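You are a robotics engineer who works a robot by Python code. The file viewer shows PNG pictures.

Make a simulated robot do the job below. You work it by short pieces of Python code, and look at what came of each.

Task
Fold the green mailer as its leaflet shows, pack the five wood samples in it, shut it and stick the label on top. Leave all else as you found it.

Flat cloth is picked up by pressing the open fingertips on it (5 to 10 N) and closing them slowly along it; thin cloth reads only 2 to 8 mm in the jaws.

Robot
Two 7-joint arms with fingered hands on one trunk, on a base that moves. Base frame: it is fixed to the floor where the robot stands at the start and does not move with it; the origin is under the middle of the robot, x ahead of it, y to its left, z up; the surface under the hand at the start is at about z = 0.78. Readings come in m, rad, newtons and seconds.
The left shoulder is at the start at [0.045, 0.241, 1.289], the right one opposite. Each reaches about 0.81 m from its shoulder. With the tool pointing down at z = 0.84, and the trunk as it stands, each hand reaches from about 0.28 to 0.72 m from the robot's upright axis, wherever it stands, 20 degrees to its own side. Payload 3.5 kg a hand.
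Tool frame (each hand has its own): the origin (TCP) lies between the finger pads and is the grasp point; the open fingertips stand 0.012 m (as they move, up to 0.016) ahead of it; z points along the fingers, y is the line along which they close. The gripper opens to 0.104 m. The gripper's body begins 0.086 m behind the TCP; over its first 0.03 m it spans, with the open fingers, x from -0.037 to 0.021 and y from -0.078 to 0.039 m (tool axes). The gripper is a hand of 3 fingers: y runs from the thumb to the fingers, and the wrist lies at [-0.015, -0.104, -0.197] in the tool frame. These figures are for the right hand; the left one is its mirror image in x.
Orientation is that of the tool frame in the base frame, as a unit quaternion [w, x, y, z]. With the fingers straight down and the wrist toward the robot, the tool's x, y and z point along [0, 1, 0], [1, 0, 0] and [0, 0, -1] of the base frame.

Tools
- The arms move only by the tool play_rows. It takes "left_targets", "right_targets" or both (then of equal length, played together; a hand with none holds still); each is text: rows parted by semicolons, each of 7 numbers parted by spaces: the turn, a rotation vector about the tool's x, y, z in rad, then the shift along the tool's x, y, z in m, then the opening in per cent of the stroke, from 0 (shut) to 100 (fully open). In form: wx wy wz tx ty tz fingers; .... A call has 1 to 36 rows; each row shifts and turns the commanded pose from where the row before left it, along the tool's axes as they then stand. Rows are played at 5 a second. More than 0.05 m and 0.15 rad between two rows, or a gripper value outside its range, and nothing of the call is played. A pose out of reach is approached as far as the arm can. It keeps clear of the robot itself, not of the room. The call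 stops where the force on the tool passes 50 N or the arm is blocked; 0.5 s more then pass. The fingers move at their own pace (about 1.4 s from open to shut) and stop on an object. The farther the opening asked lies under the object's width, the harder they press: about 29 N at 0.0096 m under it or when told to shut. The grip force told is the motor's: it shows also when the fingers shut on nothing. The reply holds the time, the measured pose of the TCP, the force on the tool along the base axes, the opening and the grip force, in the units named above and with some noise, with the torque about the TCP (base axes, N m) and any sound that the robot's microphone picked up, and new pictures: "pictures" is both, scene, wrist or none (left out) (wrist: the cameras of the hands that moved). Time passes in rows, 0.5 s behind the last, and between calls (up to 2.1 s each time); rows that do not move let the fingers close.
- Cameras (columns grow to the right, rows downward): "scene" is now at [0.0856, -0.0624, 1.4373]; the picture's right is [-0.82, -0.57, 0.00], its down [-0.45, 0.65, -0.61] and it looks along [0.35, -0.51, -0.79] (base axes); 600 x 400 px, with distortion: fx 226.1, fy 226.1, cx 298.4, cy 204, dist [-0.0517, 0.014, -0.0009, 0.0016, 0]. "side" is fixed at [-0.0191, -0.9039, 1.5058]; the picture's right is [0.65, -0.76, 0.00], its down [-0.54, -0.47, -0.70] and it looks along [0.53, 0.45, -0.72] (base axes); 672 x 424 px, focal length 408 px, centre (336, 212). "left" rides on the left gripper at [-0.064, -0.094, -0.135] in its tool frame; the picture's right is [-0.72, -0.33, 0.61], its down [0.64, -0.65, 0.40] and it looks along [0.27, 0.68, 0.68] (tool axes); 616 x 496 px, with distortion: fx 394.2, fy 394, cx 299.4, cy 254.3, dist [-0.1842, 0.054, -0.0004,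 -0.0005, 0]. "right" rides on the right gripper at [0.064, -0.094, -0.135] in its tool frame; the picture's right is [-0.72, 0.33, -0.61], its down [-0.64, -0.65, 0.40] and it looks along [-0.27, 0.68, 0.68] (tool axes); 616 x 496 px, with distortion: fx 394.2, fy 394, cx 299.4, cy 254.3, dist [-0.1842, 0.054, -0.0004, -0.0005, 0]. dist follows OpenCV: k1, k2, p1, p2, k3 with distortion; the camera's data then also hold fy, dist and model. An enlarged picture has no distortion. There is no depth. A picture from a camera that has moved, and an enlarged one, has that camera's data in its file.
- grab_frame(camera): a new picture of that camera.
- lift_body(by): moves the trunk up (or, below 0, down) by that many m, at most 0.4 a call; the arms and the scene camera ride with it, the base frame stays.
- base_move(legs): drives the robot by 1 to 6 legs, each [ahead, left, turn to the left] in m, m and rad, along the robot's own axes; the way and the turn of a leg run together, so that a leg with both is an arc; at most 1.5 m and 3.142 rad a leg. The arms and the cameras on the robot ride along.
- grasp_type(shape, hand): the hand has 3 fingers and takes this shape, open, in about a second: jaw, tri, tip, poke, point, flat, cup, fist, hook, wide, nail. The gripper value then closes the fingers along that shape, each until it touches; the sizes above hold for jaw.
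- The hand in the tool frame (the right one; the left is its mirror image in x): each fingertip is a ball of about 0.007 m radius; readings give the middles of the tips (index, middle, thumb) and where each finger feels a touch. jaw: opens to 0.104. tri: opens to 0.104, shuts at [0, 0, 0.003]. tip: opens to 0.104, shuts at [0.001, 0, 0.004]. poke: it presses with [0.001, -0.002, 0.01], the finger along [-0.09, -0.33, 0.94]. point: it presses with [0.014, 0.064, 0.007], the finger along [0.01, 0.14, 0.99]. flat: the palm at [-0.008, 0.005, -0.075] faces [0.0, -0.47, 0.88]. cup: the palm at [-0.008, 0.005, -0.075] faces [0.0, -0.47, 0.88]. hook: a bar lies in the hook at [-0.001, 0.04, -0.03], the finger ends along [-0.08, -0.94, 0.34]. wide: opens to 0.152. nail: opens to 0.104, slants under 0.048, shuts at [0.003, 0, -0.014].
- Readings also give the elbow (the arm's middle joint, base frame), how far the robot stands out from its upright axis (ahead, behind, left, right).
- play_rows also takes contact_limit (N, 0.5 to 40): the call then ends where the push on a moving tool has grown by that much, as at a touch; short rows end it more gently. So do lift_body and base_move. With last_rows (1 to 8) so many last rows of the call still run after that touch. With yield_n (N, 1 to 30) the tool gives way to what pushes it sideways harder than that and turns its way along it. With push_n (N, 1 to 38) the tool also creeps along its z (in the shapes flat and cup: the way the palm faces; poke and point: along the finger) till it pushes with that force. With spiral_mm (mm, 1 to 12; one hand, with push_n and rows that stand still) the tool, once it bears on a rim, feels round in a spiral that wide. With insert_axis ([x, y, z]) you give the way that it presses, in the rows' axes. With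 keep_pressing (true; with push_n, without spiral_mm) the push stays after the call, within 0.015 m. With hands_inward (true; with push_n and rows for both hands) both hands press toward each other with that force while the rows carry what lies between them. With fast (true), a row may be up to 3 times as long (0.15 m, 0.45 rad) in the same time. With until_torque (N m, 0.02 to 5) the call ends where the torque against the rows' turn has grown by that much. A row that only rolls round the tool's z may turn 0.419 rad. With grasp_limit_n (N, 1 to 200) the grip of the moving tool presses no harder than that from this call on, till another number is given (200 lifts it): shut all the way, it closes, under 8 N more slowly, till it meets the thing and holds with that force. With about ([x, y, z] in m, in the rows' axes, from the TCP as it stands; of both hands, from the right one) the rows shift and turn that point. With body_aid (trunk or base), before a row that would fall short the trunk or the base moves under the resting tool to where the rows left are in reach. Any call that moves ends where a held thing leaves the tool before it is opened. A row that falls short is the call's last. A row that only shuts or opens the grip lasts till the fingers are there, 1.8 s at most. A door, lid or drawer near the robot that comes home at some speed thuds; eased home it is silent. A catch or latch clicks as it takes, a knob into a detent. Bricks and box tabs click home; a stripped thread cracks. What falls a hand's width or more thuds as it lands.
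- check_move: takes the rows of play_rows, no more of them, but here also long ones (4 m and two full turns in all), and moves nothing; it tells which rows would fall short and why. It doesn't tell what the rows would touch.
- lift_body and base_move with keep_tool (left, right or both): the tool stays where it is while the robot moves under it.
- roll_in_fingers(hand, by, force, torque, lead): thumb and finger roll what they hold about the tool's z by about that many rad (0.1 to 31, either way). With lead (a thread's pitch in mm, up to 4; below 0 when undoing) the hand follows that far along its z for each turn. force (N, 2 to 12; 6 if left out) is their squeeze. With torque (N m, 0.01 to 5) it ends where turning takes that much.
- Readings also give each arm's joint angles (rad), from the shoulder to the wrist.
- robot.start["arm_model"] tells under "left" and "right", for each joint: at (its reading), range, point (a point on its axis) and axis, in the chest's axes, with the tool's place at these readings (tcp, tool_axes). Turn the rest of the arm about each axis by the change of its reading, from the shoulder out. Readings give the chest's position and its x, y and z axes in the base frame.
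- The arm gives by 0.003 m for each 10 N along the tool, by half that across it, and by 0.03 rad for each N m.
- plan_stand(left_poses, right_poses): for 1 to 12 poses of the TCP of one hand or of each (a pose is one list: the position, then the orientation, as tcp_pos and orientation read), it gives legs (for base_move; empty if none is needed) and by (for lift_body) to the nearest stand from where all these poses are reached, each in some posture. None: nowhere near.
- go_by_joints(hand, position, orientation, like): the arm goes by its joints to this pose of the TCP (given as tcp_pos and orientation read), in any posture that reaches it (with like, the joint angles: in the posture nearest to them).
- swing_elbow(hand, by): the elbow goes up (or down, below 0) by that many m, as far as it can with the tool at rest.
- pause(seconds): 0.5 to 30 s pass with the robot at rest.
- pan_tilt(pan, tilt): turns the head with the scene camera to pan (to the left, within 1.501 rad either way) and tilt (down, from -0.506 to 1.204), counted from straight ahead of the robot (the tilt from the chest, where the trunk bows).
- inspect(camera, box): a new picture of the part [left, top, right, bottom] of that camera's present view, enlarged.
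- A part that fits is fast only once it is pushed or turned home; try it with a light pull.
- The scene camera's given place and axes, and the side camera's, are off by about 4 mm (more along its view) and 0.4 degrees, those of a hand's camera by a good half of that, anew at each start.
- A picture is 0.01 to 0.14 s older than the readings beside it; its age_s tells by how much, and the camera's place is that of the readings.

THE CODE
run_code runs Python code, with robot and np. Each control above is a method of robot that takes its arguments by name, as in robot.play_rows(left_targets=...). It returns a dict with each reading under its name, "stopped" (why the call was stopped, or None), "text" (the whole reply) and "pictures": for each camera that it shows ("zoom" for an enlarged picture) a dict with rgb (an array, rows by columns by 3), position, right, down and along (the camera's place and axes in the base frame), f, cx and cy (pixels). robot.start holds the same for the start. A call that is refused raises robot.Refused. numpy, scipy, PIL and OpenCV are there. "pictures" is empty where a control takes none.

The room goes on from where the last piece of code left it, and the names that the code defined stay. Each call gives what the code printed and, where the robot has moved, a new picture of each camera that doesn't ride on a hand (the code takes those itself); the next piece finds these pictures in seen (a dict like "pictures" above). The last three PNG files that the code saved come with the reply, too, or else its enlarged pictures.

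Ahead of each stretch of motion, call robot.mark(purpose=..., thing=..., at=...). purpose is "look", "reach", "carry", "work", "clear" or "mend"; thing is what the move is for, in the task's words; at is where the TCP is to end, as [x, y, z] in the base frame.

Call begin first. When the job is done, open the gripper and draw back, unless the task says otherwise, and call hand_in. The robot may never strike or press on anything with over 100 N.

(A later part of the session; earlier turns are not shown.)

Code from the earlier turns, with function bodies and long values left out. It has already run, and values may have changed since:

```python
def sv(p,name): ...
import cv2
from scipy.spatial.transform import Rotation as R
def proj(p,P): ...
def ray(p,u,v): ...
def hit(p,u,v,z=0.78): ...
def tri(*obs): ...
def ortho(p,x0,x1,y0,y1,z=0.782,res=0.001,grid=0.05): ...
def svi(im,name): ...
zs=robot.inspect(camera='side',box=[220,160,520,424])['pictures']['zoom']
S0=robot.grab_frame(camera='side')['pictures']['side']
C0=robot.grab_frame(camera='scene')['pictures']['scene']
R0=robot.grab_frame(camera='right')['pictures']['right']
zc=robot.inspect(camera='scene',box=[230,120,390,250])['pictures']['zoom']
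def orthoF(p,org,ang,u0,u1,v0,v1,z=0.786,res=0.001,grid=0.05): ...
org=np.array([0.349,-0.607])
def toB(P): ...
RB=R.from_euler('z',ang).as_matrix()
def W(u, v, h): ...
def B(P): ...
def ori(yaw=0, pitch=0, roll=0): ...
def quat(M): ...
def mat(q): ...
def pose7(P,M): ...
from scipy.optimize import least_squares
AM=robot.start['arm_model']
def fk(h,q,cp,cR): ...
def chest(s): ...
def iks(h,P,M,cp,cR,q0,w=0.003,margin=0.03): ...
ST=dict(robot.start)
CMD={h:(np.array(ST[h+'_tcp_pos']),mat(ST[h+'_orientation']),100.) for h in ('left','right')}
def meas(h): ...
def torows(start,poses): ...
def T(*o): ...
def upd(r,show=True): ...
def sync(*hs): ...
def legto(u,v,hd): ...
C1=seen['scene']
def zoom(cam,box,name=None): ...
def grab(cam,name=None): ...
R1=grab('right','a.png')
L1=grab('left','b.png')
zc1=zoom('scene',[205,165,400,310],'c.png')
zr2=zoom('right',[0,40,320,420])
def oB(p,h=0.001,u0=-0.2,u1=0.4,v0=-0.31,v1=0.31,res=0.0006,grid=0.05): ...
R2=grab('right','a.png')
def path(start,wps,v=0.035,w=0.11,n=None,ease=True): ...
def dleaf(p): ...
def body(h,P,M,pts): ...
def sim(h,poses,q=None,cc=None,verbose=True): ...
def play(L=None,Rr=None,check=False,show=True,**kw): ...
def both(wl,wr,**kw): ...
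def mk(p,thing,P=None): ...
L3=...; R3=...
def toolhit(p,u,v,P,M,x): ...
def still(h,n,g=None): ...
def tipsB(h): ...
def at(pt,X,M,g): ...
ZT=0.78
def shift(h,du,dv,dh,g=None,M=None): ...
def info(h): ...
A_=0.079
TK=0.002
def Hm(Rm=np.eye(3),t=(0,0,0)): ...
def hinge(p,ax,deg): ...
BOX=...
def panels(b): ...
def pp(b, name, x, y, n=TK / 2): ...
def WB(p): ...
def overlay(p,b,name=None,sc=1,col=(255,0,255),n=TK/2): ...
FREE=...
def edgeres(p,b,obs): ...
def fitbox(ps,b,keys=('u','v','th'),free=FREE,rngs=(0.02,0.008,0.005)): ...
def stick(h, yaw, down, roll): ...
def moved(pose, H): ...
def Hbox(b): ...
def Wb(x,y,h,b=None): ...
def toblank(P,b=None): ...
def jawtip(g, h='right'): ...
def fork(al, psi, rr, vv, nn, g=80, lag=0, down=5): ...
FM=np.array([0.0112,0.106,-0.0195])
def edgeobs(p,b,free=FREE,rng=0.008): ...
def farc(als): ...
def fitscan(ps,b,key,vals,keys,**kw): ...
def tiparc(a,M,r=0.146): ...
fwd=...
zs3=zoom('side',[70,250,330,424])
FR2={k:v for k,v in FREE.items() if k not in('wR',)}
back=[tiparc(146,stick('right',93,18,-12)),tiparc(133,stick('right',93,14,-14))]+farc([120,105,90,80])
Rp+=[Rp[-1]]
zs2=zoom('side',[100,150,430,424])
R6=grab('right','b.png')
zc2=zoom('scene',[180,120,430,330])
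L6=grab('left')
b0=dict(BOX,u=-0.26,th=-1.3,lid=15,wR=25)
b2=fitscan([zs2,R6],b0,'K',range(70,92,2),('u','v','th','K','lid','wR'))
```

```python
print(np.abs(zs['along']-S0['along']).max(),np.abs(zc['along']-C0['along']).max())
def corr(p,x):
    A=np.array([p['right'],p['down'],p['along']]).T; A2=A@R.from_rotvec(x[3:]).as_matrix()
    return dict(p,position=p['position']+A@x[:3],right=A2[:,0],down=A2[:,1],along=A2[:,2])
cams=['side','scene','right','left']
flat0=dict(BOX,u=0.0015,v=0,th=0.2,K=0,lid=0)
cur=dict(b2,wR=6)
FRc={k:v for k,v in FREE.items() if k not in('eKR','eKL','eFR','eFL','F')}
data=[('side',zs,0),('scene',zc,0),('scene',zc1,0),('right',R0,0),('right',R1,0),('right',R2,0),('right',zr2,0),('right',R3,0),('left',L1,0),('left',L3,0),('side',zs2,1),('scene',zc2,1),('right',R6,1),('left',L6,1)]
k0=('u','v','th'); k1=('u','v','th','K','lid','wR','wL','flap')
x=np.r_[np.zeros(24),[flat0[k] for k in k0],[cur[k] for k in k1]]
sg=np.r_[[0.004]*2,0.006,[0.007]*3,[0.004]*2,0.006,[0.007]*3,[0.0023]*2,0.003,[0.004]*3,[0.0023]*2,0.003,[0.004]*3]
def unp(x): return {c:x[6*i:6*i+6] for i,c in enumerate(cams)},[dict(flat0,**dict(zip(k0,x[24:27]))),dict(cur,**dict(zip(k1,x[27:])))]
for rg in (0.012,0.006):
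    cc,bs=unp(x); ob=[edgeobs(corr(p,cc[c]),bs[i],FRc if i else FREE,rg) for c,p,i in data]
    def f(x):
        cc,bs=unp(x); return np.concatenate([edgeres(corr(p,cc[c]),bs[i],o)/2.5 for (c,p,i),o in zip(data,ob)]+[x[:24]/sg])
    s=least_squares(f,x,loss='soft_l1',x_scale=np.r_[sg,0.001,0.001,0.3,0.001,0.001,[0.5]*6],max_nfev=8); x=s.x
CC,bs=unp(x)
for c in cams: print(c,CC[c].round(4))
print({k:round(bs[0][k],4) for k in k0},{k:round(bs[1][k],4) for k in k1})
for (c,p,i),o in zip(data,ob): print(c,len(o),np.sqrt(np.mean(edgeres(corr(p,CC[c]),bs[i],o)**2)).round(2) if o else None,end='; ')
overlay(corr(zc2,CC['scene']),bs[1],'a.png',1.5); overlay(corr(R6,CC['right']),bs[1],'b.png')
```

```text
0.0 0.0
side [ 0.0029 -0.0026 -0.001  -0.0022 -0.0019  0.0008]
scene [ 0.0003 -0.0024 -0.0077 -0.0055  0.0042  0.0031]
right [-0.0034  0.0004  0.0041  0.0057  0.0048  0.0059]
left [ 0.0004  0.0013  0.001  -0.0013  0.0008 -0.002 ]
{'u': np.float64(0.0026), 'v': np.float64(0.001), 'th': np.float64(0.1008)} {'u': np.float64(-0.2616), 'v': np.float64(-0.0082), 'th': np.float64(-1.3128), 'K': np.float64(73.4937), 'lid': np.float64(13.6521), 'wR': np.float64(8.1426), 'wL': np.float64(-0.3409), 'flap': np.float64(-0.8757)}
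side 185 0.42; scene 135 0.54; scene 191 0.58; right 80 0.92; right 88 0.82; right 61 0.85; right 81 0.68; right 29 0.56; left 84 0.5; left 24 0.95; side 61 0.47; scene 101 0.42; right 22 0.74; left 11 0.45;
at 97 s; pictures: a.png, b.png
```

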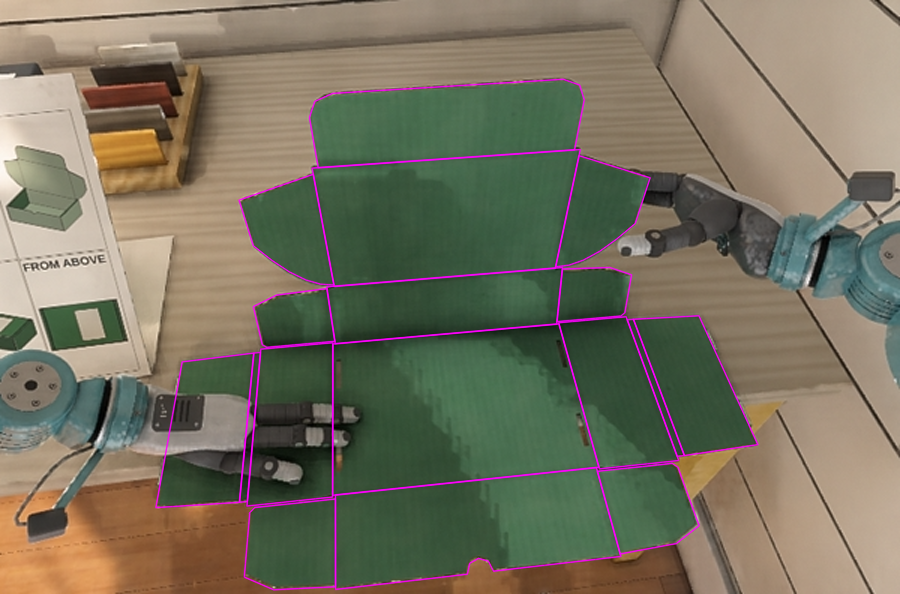

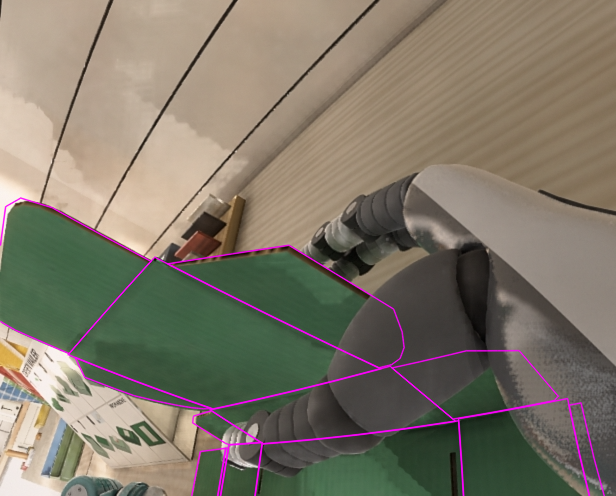

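```python
BOX.update({k:float(bs[1][k]) for k in k1}); BOX.update(wL=0,flap=0)
_zoom,_grab=zoom,grab
def zoom(cam,box,name=None): return corr(_zoom(cam,box,name),CC[cam])
def grab(cam,name=None): return corr(_grab(cam,name),CC[cam])
def chain(pts,rads,nm):
    out=[]
    for (a,ra),(c,rc) in zip(zip(pts,rads),list(zip(pts,rads))[1:]):
        for t in (0,0.33,0.67): out.append((np.array(a)*(1-t)+np.array(c)*t,ra*(1-t)+rc*t,nm))
    return out+[(np.array(pts[-1]),rads[-1],nm+'tip')]
def handmodel(shape,g):
    t=g/100; L=lambda a,c:np.array(a)*(1-t)+np.array(c)*t; o=[]
    if shape=='flat':
        o+=chain([(0.011,0.025,-0.08),(0.012,0.0966,-0.025)],[0.011,0.007],'index')+chain([(-0.011,0.028,-0.082),(-0.011,0.106,-0.02)],[0.011,0.007],'middle')
        o+=chain([(0.012,-0.02,-0.1),(0.03,0.01,-0.075),(0.04,0.0558,-0.0475)],[0.016,0.012,0.008],'thumb')
    else:
        for x0,x1,nm in((0.011,0.006,'index'),(-0.013,-0.011,'middle')):
            o+=chain([(x0,0.025,-0.082),np.r_[(x0+x1)/2,L((0.032,-0.038),(0.053,-0.043))],np.r_[x1,L((0.018,-0.013),(0.062,-0.017))],np.r_[x1,L((0.007,0.004),(0.059,0.0035))]],[0.012,0.010,0.009,0.0075],nm)
        o+=chain([(0,-0.035,-0.09),np.r_[0,L((-0.029,-0.05),(-0.047,-0.052))],np.r_[0,L((-0.016,-0.022),(-0.055,-0.023))],np.r_[0,L((-0.008,0.003),(-0.06,0.002))]],[0.016,0.012,0.010,0.008],'thumb')
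    for x in(-0.012,0.008):
        o+=chain([(x,-0.04,-0.125),(x,0.02,-0.088)],[0.018,0.014],'palm')
    o+=[(np.array([-0.01,-0.058,-0.137]),0.04,'cuff'),(np.array([-0.015,-0.104,-0.197]),0.052,'wrist'),(np.array([0.066,-0.1,-0.142]),0.022,'cam')]
    return o
def spheres(h,pose,shape):
    P,M,g=pose; sx=np.array([1 if h=='right' else -1,1,1]); hm=handmodel(shape,g)
    C=np.array([c for c,_,_ in hm])*sx; return (RB.T@(M@C.T+(P-np.array([org[0],org[1],ZT]))[:,None])).T,np.array([r for _,r,_ in hm]),[n for _,_,n in hm]
def polydist(q,poly):
    poly=np.array(poly); a=poly; c=np.roll(poly,-1,0); d=c-a
    t=np.clip(((q[:,None]-a)*d).sum(-1)/(d*d).sum(-1),0,1); dist=np.linalg.norm(q[:,None]-a-t[...,None]*d,axis=-1).min(1)
    ins=np.array([cv2.pointPolygonTest((poly*1e4).astype(np.float32),(float(x*1e4),float(y*1e4)),False)>0 for x,y in q]); return np.where(ins,0,dist)
def boxclear(h,pose,shape,b):
    C,rad,nm=spheres(h,pose,shape); out={}
    for k,(H,poly) in panels(b).items():
        q=(np.linalg.inv(H)@np.c_[C,np.ones(len(C))].T).T; d=np.hypot(polydist(q[:,:2],poly),q[:,2]-TK/2)-TK/2-rad; i=d.argmin(); out[k]=(round(float(d[i]),4),nm[i])
    d=np.hypot(np.maximum(C[:,2],0),np.maximum(-0.291-C[:,0],0))-rad; i=d.argmin(); out['table']=(round(float(d[i]),4),nm[i])
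    return out
def vet(h,poses,shape,bs_=None,lim=0.012):
    w={}
    for i,p in enumerate(poses):
        b=BOX if bs_ is None else (bs_ if isinstance(bs_,dict) else bs_[i])
        for k,(d,n) in boxclear(h,p,shape,b).items():
            if d<lim and (k not in w or d<w[k][0]): w[k]=(d,n,i)
    print(' vet',h,w)
def Rb(M,b=None): return RB@R.from_euler('z',(b or BOX)['th'],degrees=True).as_matrix()@RB.T@M
def front(a):
    t=np.radians(a); off=0.0105+0.0085*abs(np.cos(t)); rr=0.056
    X=Wb(-A_-rr*np.cos(t)-off*np.sin(t),-0.05,0.001+rr*np.sin(t)-off*np.cos(t))
    return at(jawtip(100),X,Rb(stick('right',np.interp(a,[0,90],[80,72]),np.interp(a,[0,60,135],[0,8,25]),np.interp(a,[0,60,135],[3,10,15]))),100)
f0=front(0); f0=(f0[0]+[0,0,-0.006],f0[1],100); fpre=(f0[0]+RB@[-0.05,-0.01,0],f0[1],100)
wr=[at(jawtip(80),Wb(0.10,-0.23,0.15),stick('right',85,8,12),90),at(jawtip(100),Wb(-0.10,-0.2,0.10),stick('right',85,8,8),100),at(jawtip(100),Wb(-0.185,-0.09,0.02),stick('right',82,3,5),100),fpre,f0]
Rp=path(CMD['right'],wr); play(Rr=Rp,check=True); vet('right',Rp,'jaw')
als=np.linspace(0,133,15); Fp=[front(a) for a in als]; play(Rr=path(CMD['right'],wr+Fp,v=0.1,w=0.2),check=True); vet('right',Fp,'jaw',[dict(BOX,F=a) for a in als])
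hold=at(FM,Wb(0.024,0.03,0.0075),Rb(ori(-88,0)),100); vet('left',[hold]*15,'flat',[dict(BOX,F=a) for a in als])
```

```text
right sim err 0.000 leaf (np.float64(0.43), 'tcp', 21) wall (np.float64(0.004), 'fore', 5) table (np.float64(0.122), 'palm', 7) jlim (np.float64(0.22), 2, 18) elbow [-0.78 -0.14  0.17]
22 rows: every row is in reach
 vet right {'F': (0.0016, 'index', 21), 'eFR': (0.0086, 'index', 21)}
right sim err 0.000 leaf (np.float64(0.378), 'tcp', 11) wall (np.float64(0.005), 'fore', 2) table (np.float64(0.132), 'palm', 2) jlim (np.float64(0.08), 2, 11) elbow [-0.79 -0.09  0.19]
12 rows: every row is in reach
 vet right {'F': (-0.0037, 'index', 0), 'eFR': (0.0056, 'index', 0)}
 vet left {'base': (-0.001, 'middletip', 0), 'table': (0.001, 'middletip', 0), 'F': (-0.007, 'thumb', 14), 'eFL': (-0.0015, 'thumb', 14)}
at 97 s; pictures: scene, side
```

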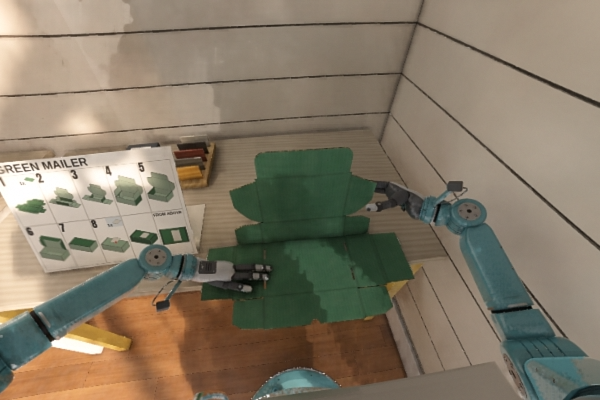

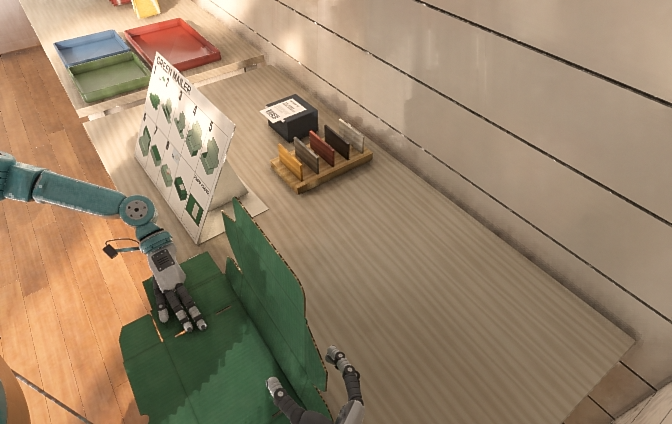

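```python
def front(a):
    t=np.radians(a); off=0.0105+0.0085*abs(np.cos(t)); rr=0.056
    X=Wb(-A_-rr*np.cos(t)-off*np.sin(t),-0.05,0.001+rr*np.sin(t)-off*np.cos(t))
    return at(jawtip(100),X,Rb(stick('right',np.interp(a,[0,90],[80,74]),np.interp(a,[0,60,135],[-5,5,25]),np.interp(a,[0,60,135],[3,10,15]))),100)
f0=front(0); f0=(f0[0]+[0,0,-0.006],f0[1],100); fpre=(f0[0]+RB@[-0.045,-0.012,0],f0[1],100)
wr=[at(jawtip(80),Wb(0.125,-0.195,0.15),stick('right',76,10,12),85),at(jawtip(100),Wb(0.06,-0.203,0.135),stick('right',72,10,12),100),at(jawtip(100),Wb(-0.10,-0.16,0.085),stick('right',76,8,8),100),at(jawtip(100),Wb(-0.183,-0.08,0.02),stick('right',80,0,5),100),fpre,f0]
Rp=path(CMD['right'],wr); play(Rr=Rp,check=True); vet('right',Rp,'jaw')
Fp=[front(a) for a in als]; play(Rr=path(CMD['right'],wr+Fp,v=0.1,w=0.2),check=True); vet('right',Fp,'jaw',[dict(BOX,F=a) for a in als])
for yaw,pit,u_ in[(-90,10,0.024),(-95,8,0.024),(-95,10,0.022)]:
    hold=at(FM,Wb(u_,0.03,0.0075),Rb(ori(yaw,pit)),100); vet('left',[hold]*15,'flat',[dict(BOX,F=a) for a in als],lim=0.02)
```

```text
right sim err 0.000 leaf (np.float64(0.43), 'tcp', 21) wall (np.float64(0.066), 'fore', 2) table (np.float64(0.124), 'palm', 7) jlim (np.float64(0.3), 2, 20) elbow [-0.78 -0.16  0.16]
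22 rows: every row is in reach
 vet right {'F': (0.0066, 'index', 21), 'eFR': (0.0117, 'index', 21)}
right sim err 0.000 leaf (np.float64(0.38), 'tcp', 12) wall (np.float64(0.065), 'fore', 1) table (np.float64(0.126), 'palm', 3) jlim (np.float64(0.15), 4, 11) elbow [-0.8  -0.15  0.18]
13 rows: every row is in reach
 vet right {'F': (-0.0001, 'indextip', 9), 'eFR': (0.0076, 'index', 0)}
 vet left {'base': (-0.001, 'middletip', 0), 'table': (0.001, 'middletip', 0), 'F': (0.0051, 'thumb', 14), 'eFL': (0.0019, 'thumb', 14)}
 vet left {'base': (-0.001, 'middletip', 0), 'table': (0.001, 'middletip', 0), 'F': (0.0086, 'thumb', 14), 'eFL': (0.0087, 'thumb', 14)}
 vet left {'base': (-0.001, 'middletip', 0), 'table': (0.001, 'middletip', 0), 'F': (0.0093, 'thumb', 14), 'eFL': (0.0082, 'thumb', 14)}
at 97 s; pictures: scene, side
```

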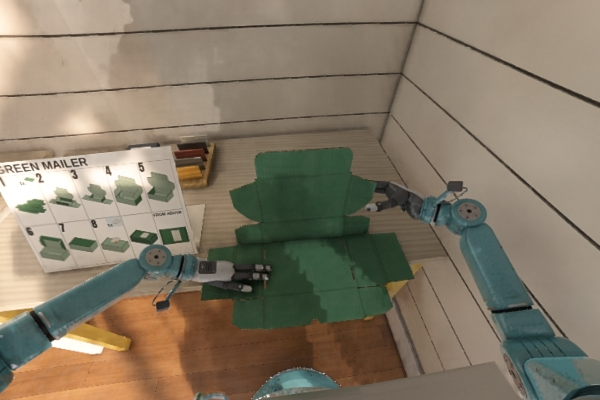

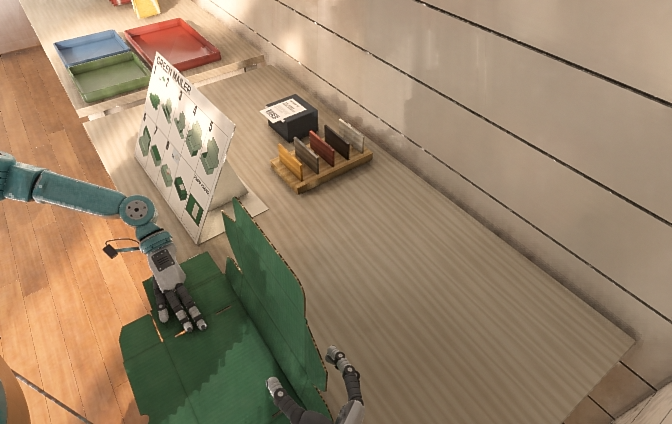

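```python
Mh=Rb(ori(-95,8))
wl=[at(FM,Wb(-0.003,0.10,0.025),ori(-89,14),100),at(FM,Wb(0.022,0.04,0.03),Mh,100),at(FM,Wb(0.024,0.032,0.016),Mh,100)]
Lp=path(CMD['left'],wl,v=0.015); Lp+=path(Lp[-1],[at(FM,Wb(0.024,0.032,-0.009),Mh,100)],v=0.006)
vet('left',Lp[:8],'flat')
if play(Lp,Rp,check=True):
    mk('reach','green mailer front wall',Rp[-1][0]); r=play(Lp,Rp); info('left'); info('right')
    zc2=zoom('scene',[180,140,460,400]); overlay(zc2,BOX,'a.png',1.5); R6=grab('right'); overlay(R6,BOX,'b.png')
```

```text
vet left {'base': (-0.0062, 'indextip', 0), 'sL': (-0.0004, 'middle', 0), 'pL': (0.0086, 'thumb', 0), 'iL': (0.0112, 'thumb', 0), 'table': (-0.007, 'indextip', 0)}
left sim err 0.000 leaf (np.float64(0.048), 'fore', 16) wall (np.float64(0.552), 'fore', 10) table (np.float64(0.004), 'palm', 0) jlim (np.float64(0.9), 2, 16) elbow [-0.41  0.42  0.23]
right sim err 0.000 leaf (np.float64(0.43), 'tcp', 21) wall (np.float64(0.066), 'fore', 2) table (np.float64(0.124), 'palm', 7) jlim (np.float64(0.3), 2, 20) elbow [-0.78 -0.16  0.16]
22 rows: every row is in reach
t 101.7 stopped: None
left B [-0.2362  0.1223 -0.0339] F [-1.8 -1.4 13.9] w 0.0959 gf 0.1 elb [-0.41  0.42  0.23]
right B [-0.4536 -0.0482 -0.0187] F [ 0.  -0.2  0. ] w 0.0987 gf 0.0 elb [-0.78 -0.21  0.16]
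>> ['left_touch: [[-0.012, 0.0952, -0.0199], [0.0113, 0.1074, -0.0164], -]', "left joints allow a turn about the tool's z of: [1.92, -0.524]", "right joints allow a turn about the tool's z of: [4.014, -1.222]"]
tips [[-0.2568, 0.0353, 0.0084], [-0.2367, 0.0204, 0.008], [-0.2811, 0.0812, 0.0232]] tool [[-0.0108, 0.0951, -0.0248], [0.0108, 0.1074, -0.0219], [-0.04, 0.0558, -0.0475]] T [-1.43  0.07 -0.08]
tips [[-0.3946, -0.0564, -0.0156], [-0.3953, -0.054, -0.0334], [-0.5107, -0.0361, -0.0154]] tool [[0.0061, 0.0592, 0.0032], [-0.0119, 0.0591, 0.0038], [0.0, -0.0585, 0.0016]] T [0.01 0.02 0.01]
at 102 s; pictures: scene, side, a.png, b.png
```

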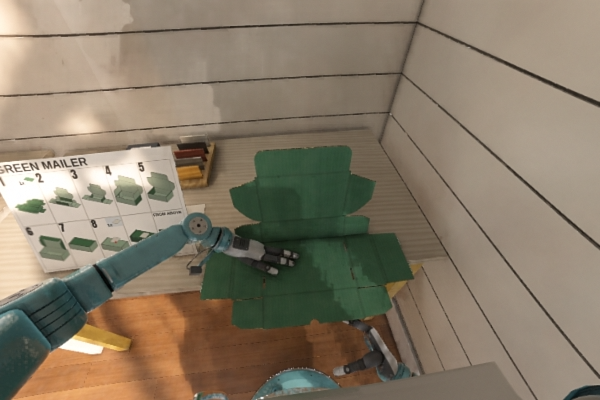

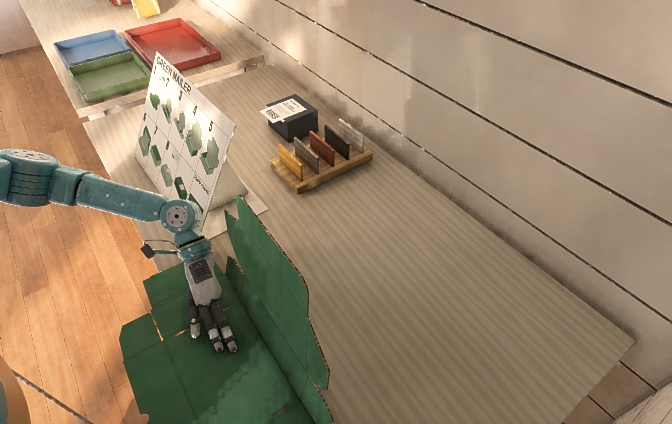

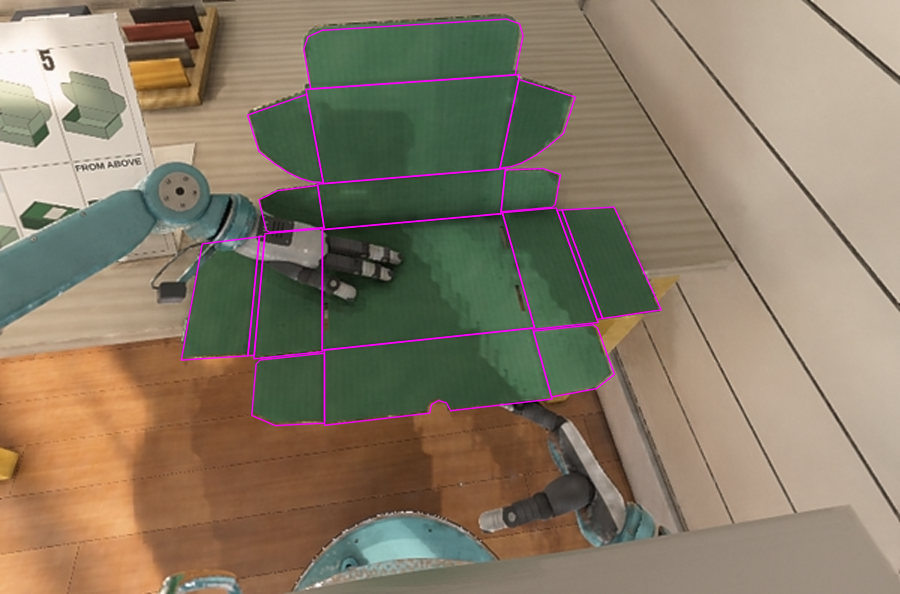

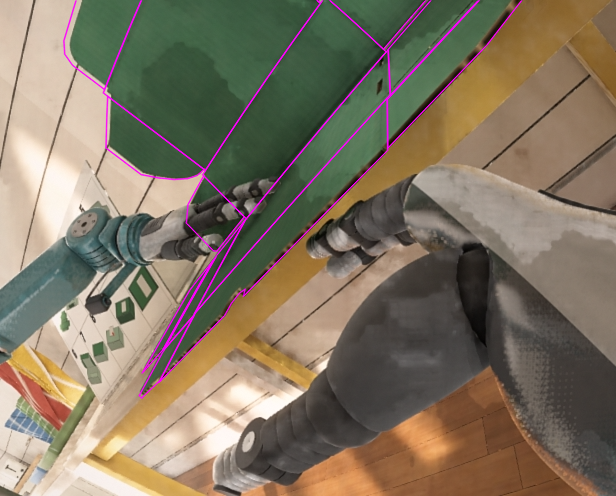

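```python
Rp=path(CMD['right'],[front(a) for a in np.linspace(0,132,12)],v=0.012); Rp+=[Rp[-1]]*2
if play(Rr=Rp,check=True):
    mk('work','green mailer front wall',Rp[-1][0]); r=play(Rr=Rp); info('left'); info('right')
    zc2=zoom('scene',[180,140,460,400]); overlay(zc2,dict(BOX,F=132),'a.png',1.5); R6=grab('right'); overlay(R6,dict(BOX,F=132),'b.png')
```

```text
right sim err 0.000 leaf (np.float64(0.38), 'tcp', 17) wall (np.float64(0.007), 'upper', 16) table (9,) jlim (np.float64(0.14), 4, 17) elbow [-0.65 -0.41  0.23]
20 rows: every row is in reach
t 106.2 stopped: None
left B [-0.2354  0.1204 -0.0318] F [ 1.9 -2.9 16.5] w 0.0959 gf 0.1 elb [-0.41  0.43  0.23]
right B [-0.3689 -0.0361  0.0722] F [-3.4  0.6  2.3] w 0.0986 gf 0.1 elb [-0.65 -0.41  0.23]
>> ['left_mean force: [2.25, -2.56, 15.73]', 'left_touch: [[-0.0121, 0.094, -0.0184], [0.0106, 0.1048, -0.0153], -]', 'right_mean force: [-2.56, 0.95, 3.21]', 'right_touch: [[0.0012, 0.0662, 0.0059], [-0.0149, 0.0658, 0.0053], -]', "right joints allow a turn about the tool's z of: [0.349, -0.349]"]
tips [[-0.256, 0.0334, 0.0105], [-0.2345, 0.0202, 0.0088], [-0.2801, 0.0791, 0.0254]] tool [[-0.0115, 0.0951, -0.0243], [0.0112, 0.1056, -0.0204], [-0.04, 0.0558, -0.0475]] T [-1.49  0.07  0.25]
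tips [[-0.3126, -0.0555, 0.0613], [-0.3192, -0.0587, 0.0462], [-0.4208, -0.0126, 0.0854]] tool [[0.0048, 0.0603, 0.0022], [-0.0119, 0.0591, 0.0038], [0.0, -0.0585, 0.0016]] T [-0.01 -0.13 -0.02]
at 106 s; pictures: scene, side, a.png, b.png
```

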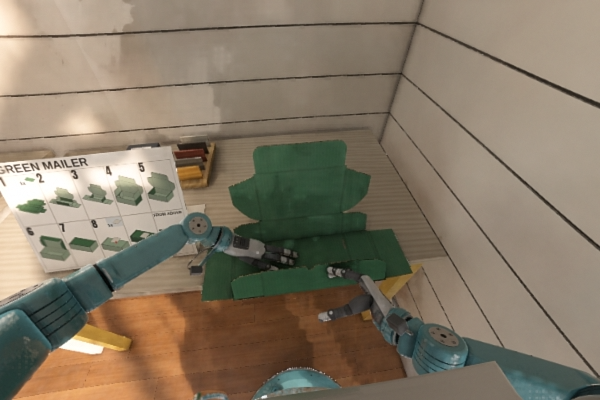

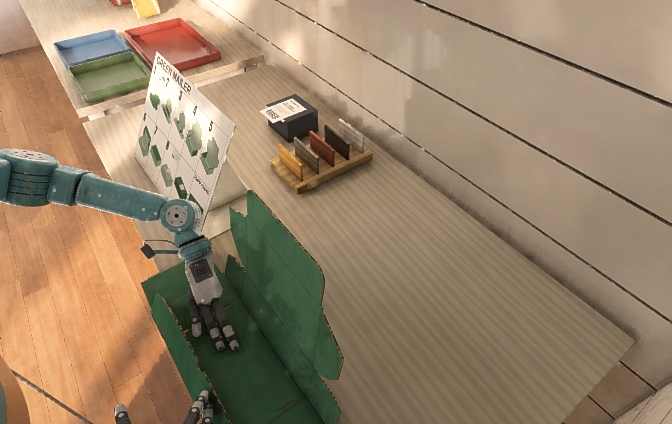

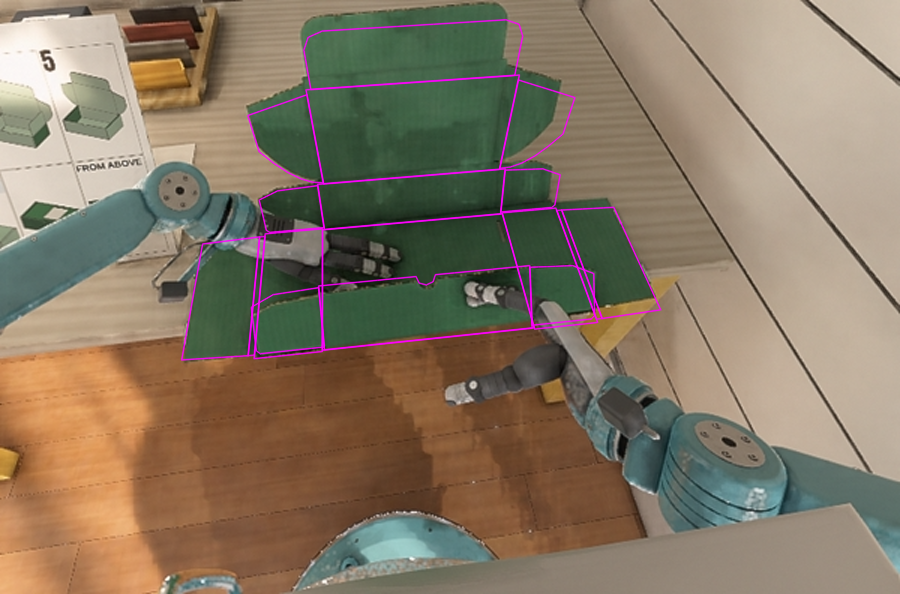

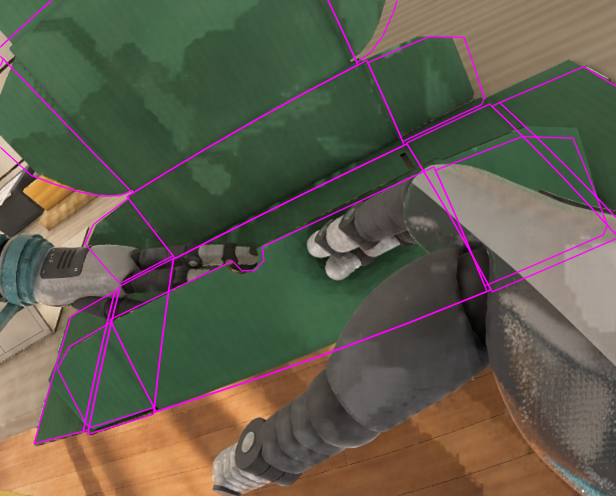

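```python
zs2=zoom('side',[100,150,430,424])
def fitall(ps,b,keys,free=FREE,rngs=(0.016,0.01,0.006)): return fitbox(ps,b,keys=keys,free=free,rngs=rngs)
b2=fitall([zs2,zc2,R6],dict(BOX,F=125,u=-0.258,th=0,K=70),('u','v','th','K','lid','F','wR'),free=FRc|{'F':[2,7],'eFL':[2,3,4],'eFR':[2,3,4]})
overlay(zc2,b2,'a.png',1.5); overlay(R6,b2,'b.png'); overlay(zs2,b2,'c.png'); print(ST['stands out'],ST['right_joint angles'])
```

```text
{'u': -0.2553, 'v': -0.008, 'th': 0.6602, 'K': 68.5821, 'lid': 13.1763, 'F': 114.9605, 'wR': 9.1865} n 209 rms mm 0.62
[0.528, 0.24, 0.437, 0.546] [-0.134, 0.955, -0.848, 2.365, 2.562, 0.621, -0.548]
at 106 s; pictures: a.png, b.png, c.png
```

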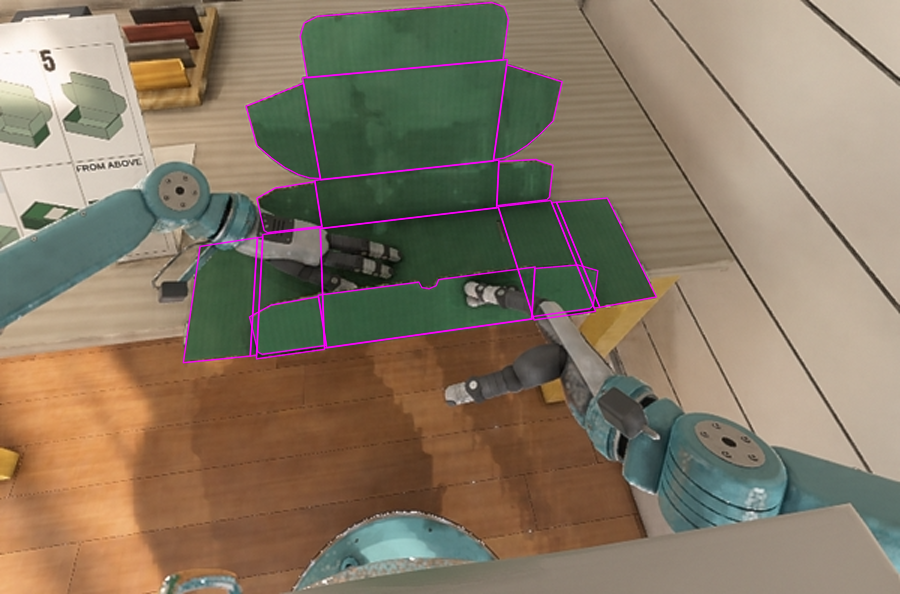

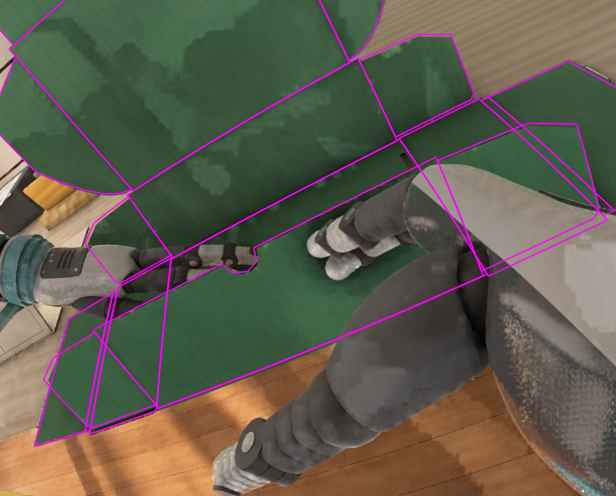

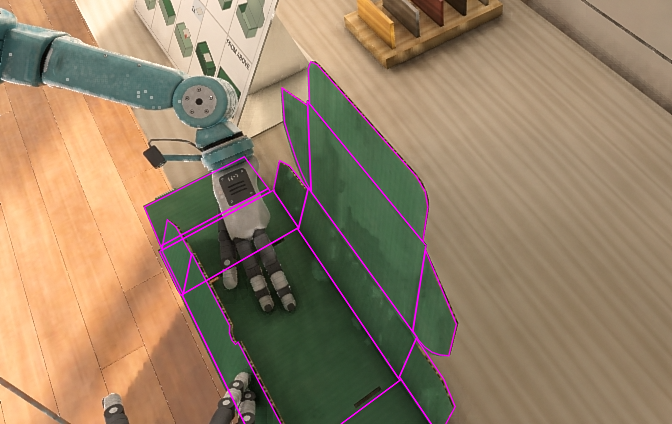

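```python
BOX.update({k:float(b2[k]) for k in('u','v','th','K','lid','F','wR')})
Cn=grab('scene'); C0c=corr(C0,CC['scene']); C1c=corr(C1,CC['scene'])
zw=zoom('scene',[370,0,470,150],'a.png')
for a,b_,c in [((331,91),(303,103),(390,112)),((335,57),(305,68),(402,72)),((340,13),(306,22),(417,22))]: print(T((C0c,*a),(C1c,*b_),(Cn,*c)))
def swivel(h,pose=None,q=None,rng=np.linspace(-1.2,1.2,13)):
    cp,cR=chest(ST); q0=np.array(ST[h+'_joint angles']) if q is None else q; P,M,_=pose or CMD[h]; q0,e,pts=iks(h,P,M,cp,cR,q0)
    for sgn in(-1,1):
        q=q0.copy(); prev=None
        for k in range(16):
            p,m,pts,axs=fk(h,q,cp,cR); J=np.vstack([np.cross(axs,p-pts).T,axs.T]); n=np.linalg.svd(J)[2][-1]
            if prev is None: n=n*sgn*np.sign(n[2])
            elif n@prev<0: n=-n
            prev=n; q,e,pts=iks(h,P,M,cp,cR,q+0.15*n)
            if k%3==2: print(sgn,q.round(2),'err %.3f'%e,B(pts[3]).round(2))
swivel('right')
```

```text
(array([ 0.4185, -0.5064,  0.0654]), array([0.2, 0.4, 0.5]))
(array([ 0.4077, -0.4991,  0.2423]), array([0.7, 0.9, 1.4]))
(array([ 0.4076, -0.4985,  0.4139]), array([0.5, 0.8, 0.3]))
-1 [ 0.1   1.03 -1.12  2.37  2.45  0.73 -0.35] err 0.000 [-0.61 -0.43  0.24]
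-1 [ 0.36  1.07 -1.42  2.37  2.39  0.83 -0.19] err 0.000 [-0.58 -0.43  0.25]
-1 [ 0.64  1.07 -1.74  2.37  2.35  0.93 -0.06] err 0.000 [-0.54 -0.43  0.27]
-1 [ 0.92  1.03 -2.05  2.37  2.33  1.04  0.07] err 0.000 [-0.5  -0.42  0.28]
-1 [ 1.17  0.92 -2.34  2.37  2.32  1.18  0.21] err 0.000 [-0.46 -0.41  0.3 ]
1 [-0.31  0.83 -0.63  2.37  2.73  0.55 -0.82] err 0.000 [-0.69 -0.39  0.21]
1 [-0.37  0.76 -0.55  2.37  2.83  0.53 -0.97] err 0.000 [-0.71 -0.38  0.21]
1 [-0.37  0.76 -0.55  2.37  2.83  0.53 -0.97] err 0.000 [-0.71 -0.38  0.21]
1 [-0.37  0.76 -0.55  2.37  2.83  0.53 -0.97] err 0.000 [-0.71 -0.38  0.21]
1 [-0.37  0.76 -0.55  2.37  2.83  0.53 -0.97] err 0.000 [-0.71 -0.38  0.21]
at 106 s; pictures: a.png
```

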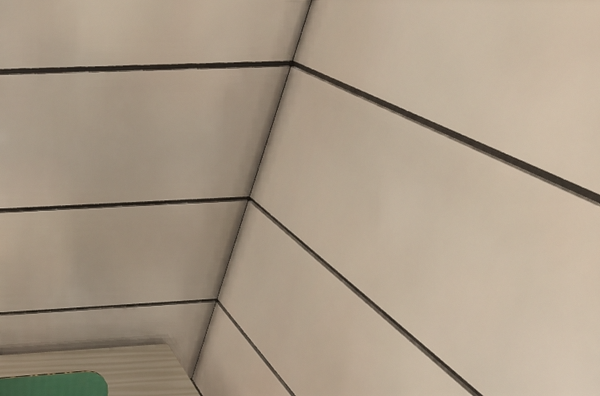

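```python
def sim(h,poses,q=None,cc=None,verbose=True):
    cp,cR=cc or chest(ST); q=np.array(ST[h+'_joint angles']) if q is None else q
    ml=(9,); mw=(9,); me=0; mt=(9,); rg=np.array(AM[h]['range']); mj=(9,)
    for i,(P,M,g) in enumerate(poses):
        q,e,pts=iks(h,P,M,cp,cR,q); me=max(me,e)
        mm=np.minimum(q-rg[:,0],rg[:,1]-q); mj=min(mj,(round(float(mm.min()),2),int(mm.argmin())+1,i))
        for c,rr,nm in body(h,P,M,pts):
            b=B(c); r2=0.072 if nm=='upper' else (0.06 if nm=='fore' else rr)
            ml=min(ml,(round(float(dleaf(b)-r2),3),nm,i)); mw=min(mw,(round(float(min(b[1]+0.498,0.405-b[0])-r2),3),nm,i))
            if nm in('upper','fore','wrist','cam'): mt=min(mt,(round(float(np.hypot(max(b[2],0),max(-0.291-b[0],0))-r2),3),nm,i))
    if verbose: print(h,'sim err %.3f'%me,'leaf',ml,'wall',mw,'table',mt,'jlim',mj,'elbow',B(pts[3]).round(2),'q',q.round(2))
    return q,me,ml,mw,mt
def ok(L=None,Rr=None,lim=0.025,**kw):
    if L is not None and Rr is not None:
        n=max(len(L),len(Rr)); L=L+[L[-1]]*(n-len(L)); Rr=Rr+[Rr[-1]]*(n-len(Rr))
    a={}; good=True
    for h,X in(('left',L),('right',Rr)):
        if X is None: continue
        a[h+'_targets']=torows(CMD[h],X); q,me,ml,mw,mt=sim(h,X); good&=(min(ml[0],mw[0],mt[0])>=lim)
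    t=robot.check_move(**a)['text']; print(len(L or Rr),'rows:',t.split('\n')[0] if 'every' in t else t.split('\nleft fingertips')[0].split('\nright fingertips')[0],'' if good else 'TOO CLOSE')
    return good and 'every' in t
def frontM(a,M,rr=0.056):
    t=np.radians(a); off=0.0105+0.0085*abs(np.cos(t))
    return at(jawtip(100),Wb(-A_-rr*np.cos(t)-off*np.sin(t),-0.05,0.001+rr*np.sin(t)-off*np.cos(t)),Rb(M),100)
for yaw,down,roll in[(74,25,15),(74,10,15),(74,25,0),(74,10,0),(84,20,15),(64,20,15),(74,20,30)]:
    p_=frontM(138,stick('right',yaw,down,roll)); print(yaw,down,roll,end=' '); sim('right',path(CMD['right'],[p_],v=0.005,w=0.04)); vet('right',[p_],'jaw',dict(BOX,F=135),0.006)
```

```text
74 25 15 right sim err 0.000 leaf (0.377, 'tcp', 3) wall (0.009, 'upper', 4) table (0.174, 'wrist', 4) jlim (0.15, 4, 0) elbow [-0.63 -0.42  0.23] q [-0.06  0.98 -0.87  2.34  2.65  0.61 -0.59]
 vet right {'F': (0.0023, 'middletip', 0)}
74 10 15 right sim err 0.000 leaf (0.38, 'tcp', 0) wall (0.014, 'upper', 0) table (0.157, 'wrist', 8) jlim (0.15, 4, 0) elbow [-0.7  -0.38  0.21] q [-0.35  0.79 -0.53  2.17  2.25  0.15 -0.21]
 vet right {'F': (0.0014, 'middletip', 0)}
74 25 0 right sim err 0.000 leaf (0.38, 'tcp', 0) wall (0.014, 'upper', 0) table (0.161, 'wrist', 9) jlim (0.15, 4, 0) elbow [-0.67 -0.41  0.22] q [-0.22  0.91 -0.72  2.21  2.21  0.35 -0.46]
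 vet right {'F': (0.0006, 'middletip', 0)}
74 10 0 right sim err 0.000 leaf (0.38, 'tcp', 0) wall (0.014, 'upper', 0) table (0.146, 'wrist', 12) jlim (0.15, 4, 0) elbow [-0.77 -0.27  0.17] q [-0.52  0.31 -0.13  2.01  1.98 -0.41 -0.42]
 vet right {'F': (-0.0003, 'middletip', 0)}
84 20 15 right sim err 0.000 leaf (0.38, 'tcp', 0) wall (-0.009, 'upper', 7) table (0.153, 'wrist', 7) jlim (0.15, 4, 0) elbow [-0.63 -0.43  0.25] q [-0.04  1.08 -0.82  2.24  2.64  0.26 -0.48]
 vet right {'F': (0.0017, 'middletip', 0)}
64 20 15 right sim err 0.000 leaf (0.369, 'tcp', 5) wall (0.016, 'upper', 0) table (0.181, 'wrist', 5) jlim (0.15, 4, 0) elbow [-0.67 -0.38  0.2 ] q [-0.21  0.8  -0.8   2.31  2.42  0.67 -0.46]
 vet right {'F': (0.0022, 'middletip', 0)}
74 20 30 right sim err 0.000 leaf (0.375, 'tcp', 8) wall (-0.004, 'upper', 9) table (0.179, 'wrist', 8) jlim (0.03, 5, 6) elbow [-0.59 -0.43  0.25] q [ 0.2   1.06 -1.08  2.4   2.83  0.72 -0.33]
 vet right {'F': (0.0039, 'middletip', 0)}
at 106 s; pictures: none, as the robot has not moved
```

```python
p_=frontM(138,stick('right',71,9,0)); Rp=path(CMD['right'],[p_],v=0.005,w=0.05); Rp+=[Rp[-1]]*2
vet('right',[p_],'jaw',dict(BOX,F=135),0.01)
if ok(Rr=Rp,lim=0.01):
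    mk('work','green mailer front wall',Rp[-1][0]); r=play(Rr=Rp); info('right'); print(ST['right_joint angles'])
    zc2=zoom('scene',[180,130,460,400]); R6=grab('right'); zs2=zoom('side',[100,150,430,424])
    FRf=FRc|{'F':[2,7],'eFL':[2,3,4],'eFR':[2,3,4]}
    b2=fitall([zs2,zc2,R6],dict(BOX,F=130),('u','v','th','K','lid','F','wR'),free=FRf); overlay(R6,b2,'b.png')
```

```text
vet right {'F': (-0.0003, 'middletip', 0)}
right sim err 0.000 leaf (0.379, 'tcp', 6) wall (0.015, 'upper', 0) table (0.15, 'wrist', 10) jlim (0.15, 4, 0) elbow [-0.78 -0.24  0.17] q [-0.54  0.2  -0.09  2.    1.93 -0.44 -0.43]
13 rows: every row is in reach 
t 109.4 stopped: None
left B [-0.2351  0.1205 -0.0319] F [ 2.9 -2.2 15.2] w 0.0959 gf 0.2 elb [-0.41  0.42  0.23]
right B [-0.3601 -0.0402  0.0561] F [-2.1  0.1  4.3] w 0.0981 gf 0.1 elb [-0.78 -0.24  0.17]
>> ['left_mean force: [2.19, -2.6, 15.36]', 'left_touch: [-, [0.0113, 0.1049, -0.0162], -]', 'right_mean force: [-2.18, 1.1, 3.53]', 'right_touch: [-, [-0.0144, 0.0668, 0.004], -]', "right joints allow a turn about the tool's z of: [0.0, -2.967]"]
tips [[-0.3029, -0.0545, 0.0618], [-0.3029, -0.0559, 0.0453], [-0.4153, -0.0207, 0.0555]] tool [[0.0059, 0.0589, 0.0032], [-0.0106, 0.0592, 0.0044], [0.0, -0.0585, 0.0016]] T [-0.05 -0.26 -0.02]
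[-0.541, 0.208, -0.087, 2.009, 1.941, -0.447, -0.44]
{'u': -0.2555, 'v': -0.0078, 'th': 0.6199, 'K': 68.3725, 'lid': 13.3908, 'F': 132.8549, 'wR': 8.9625} n 239 rms mm 0.65
at 109 s; pictures: scene, side, b.png
```

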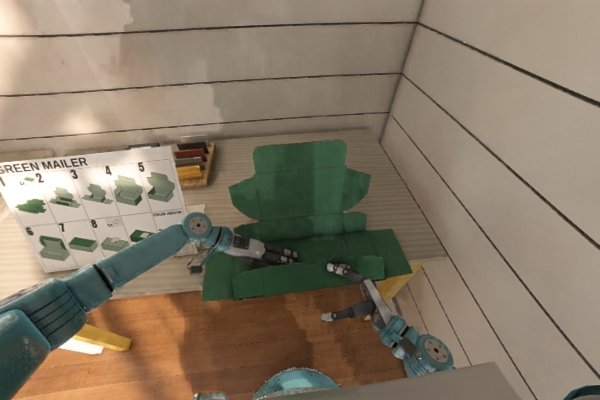

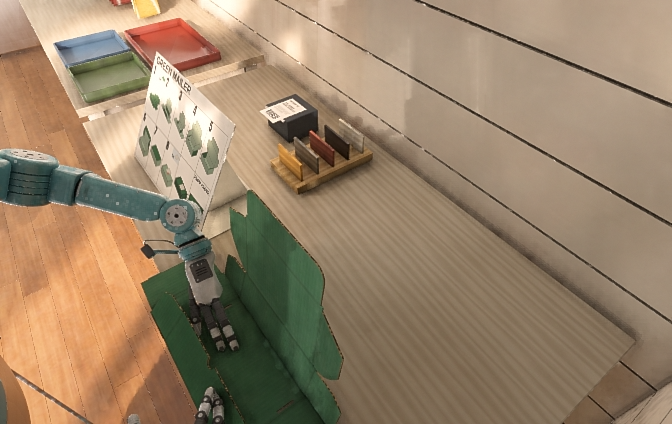

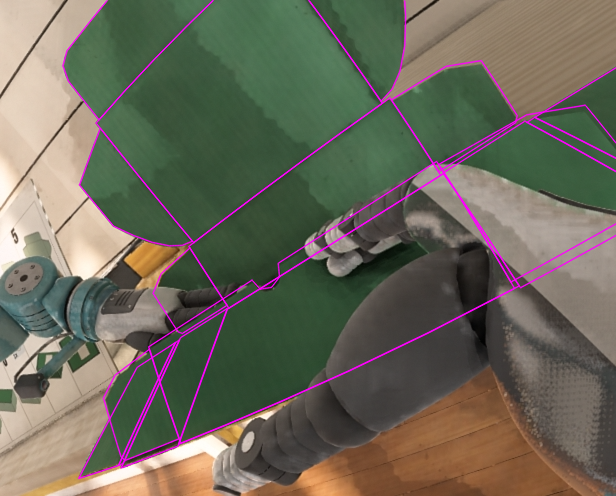

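```python
BOX.update({k:float(b2[k]) for k in('u','v','th','K','lid','wR')}); BOX['F']=71
def earpose(h,name,e,M,g,pt,r=0.036,d=0.052,off=0.0095,give=12):
    wall=name[1]; s=-1 if name[2]=='R' else 1; f=-1 if wall=='F' else 1
    b=dict(BOX,**{name:e,wall:BOX[wall]+give*np.cos(np.radians(e))*min(1,e/15)})
    return at(pt,WB(pp(b,name,f*(A_+r),s*(0.1205+d),-off)),Rb(M),g),b
Mf=stick('right',71,9,3)
rel=[frontM(a,stick('right',71,9,0)) for a in(115,90,62)]
e0,_=earpose('right','eFR',0,Mf,100,jawtip(100),off=0.022)
es=[earpose('right','eFR',e,Mf,100,jawtip(100)) for e in (0,20,40,60,80,100,115,128)]
Rp1=path(CMD['right'],rel+[e0],v=0.025); Rp2=path(Rp1[-1],[e for e,_ in es],v=0.014); Rp2+=[Rp2[-1]]
vet('right',Rp1[6:],'jaw'); vet('right',[e for e,_ in es],'jaw',[b for _,b in es]); ok(Rr=Rp1+Rp2)
```

```text
vet right {'eFR': (0.011, 'indextip', 4)}
 vet right {'eFR': (-0.0015, 'indextip', 0)}
right sim err 0.000 leaf (0.381, 'tcp', 0) wall (0.119, 'fore', 13) table (0.146, 'wrist', 19) jlim (0.38, 1, 5) elbow [-0.78 -0.28  0.18] q [-0.59  0.34 -0.01  2.04  2.04 -0.43 -0.36]
26 rows: every row is in reach
at 109 s; pictures: scene, side
```

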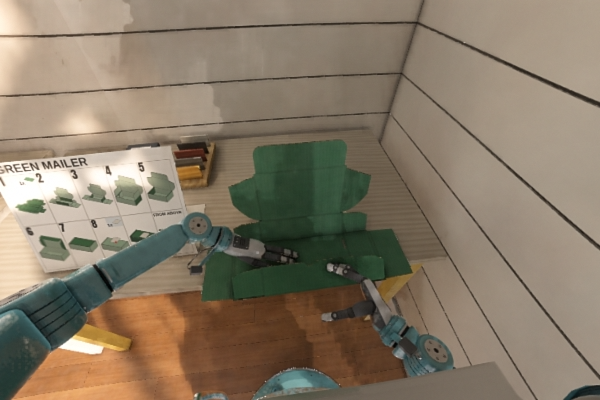

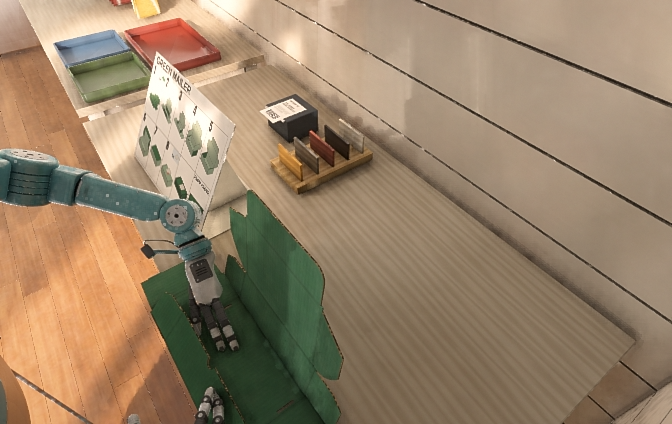

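```python
mk('reach','green mailer front right ear',Rp1[-1][0]); r=play(Rr=Rp1); info('right')
def look(keys,b=None,free=None,hand='right',sbox=[100,150,430,424],cbox=[180,130,460,400],save=True,rngs=(0.016,0.01,0.006)):
    global zs2,zc2,HP
    zs2=zoom('side',sbox); zc2=zoom('scene',cbox); HP=grab(hand)
    b2=fitall([zs2,zc2,HP],b or BOX,keys,free=free or FREE,rngs=rngs) if keys else (b or BOX)
    if save: overlay(zc2,b2,'a.png',1.5); overlay(HP,b2,'b.png'); overlay(zs2,b2,'c.png')
    return b2
b2=look(('u','v','th','K','lid','F'))
```

```text
t 112.1 stopped: None
left B [-0.2351  0.1204 -0.0319] F [ 2.7 -0.9 15.1] w 0.0001 gf 0.0 elb [-0.41  0.42  0.23]
right B [-0.4208 -0.1654  0.0318] F [0.1 0.2 0.7] w 0.0981 gf 0.0 elb [-0.81 -0.28  0.21]
>> ['left_touch: [-, [0.0117, 0.1047, -0.0163], -]', "right joints allow a turn about the tool's z of: [1.222, -2.618]"]
tips [[-0.3635, -0.1802, 0.0342], [-0.3644, -0.1814, 0.0177], [-0.4758, -0.1454, 0.0345]] tool [[0.0059, 0.0589, 0.0032], [-0.0106, 0.0592, 0.0044], [0.0, -0.0585, 0.0016]] T [-0.02  0.01  0.02]
{'u': -0.256, 'v': -0.0075, 'th': 0.5567, 'K': 67.2411, 'lid': 14.6384, 'F': 72.398} n 319 rms mm 0.93
at 112 s; pictures: scene, side, a.png, b.png, c.png
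```

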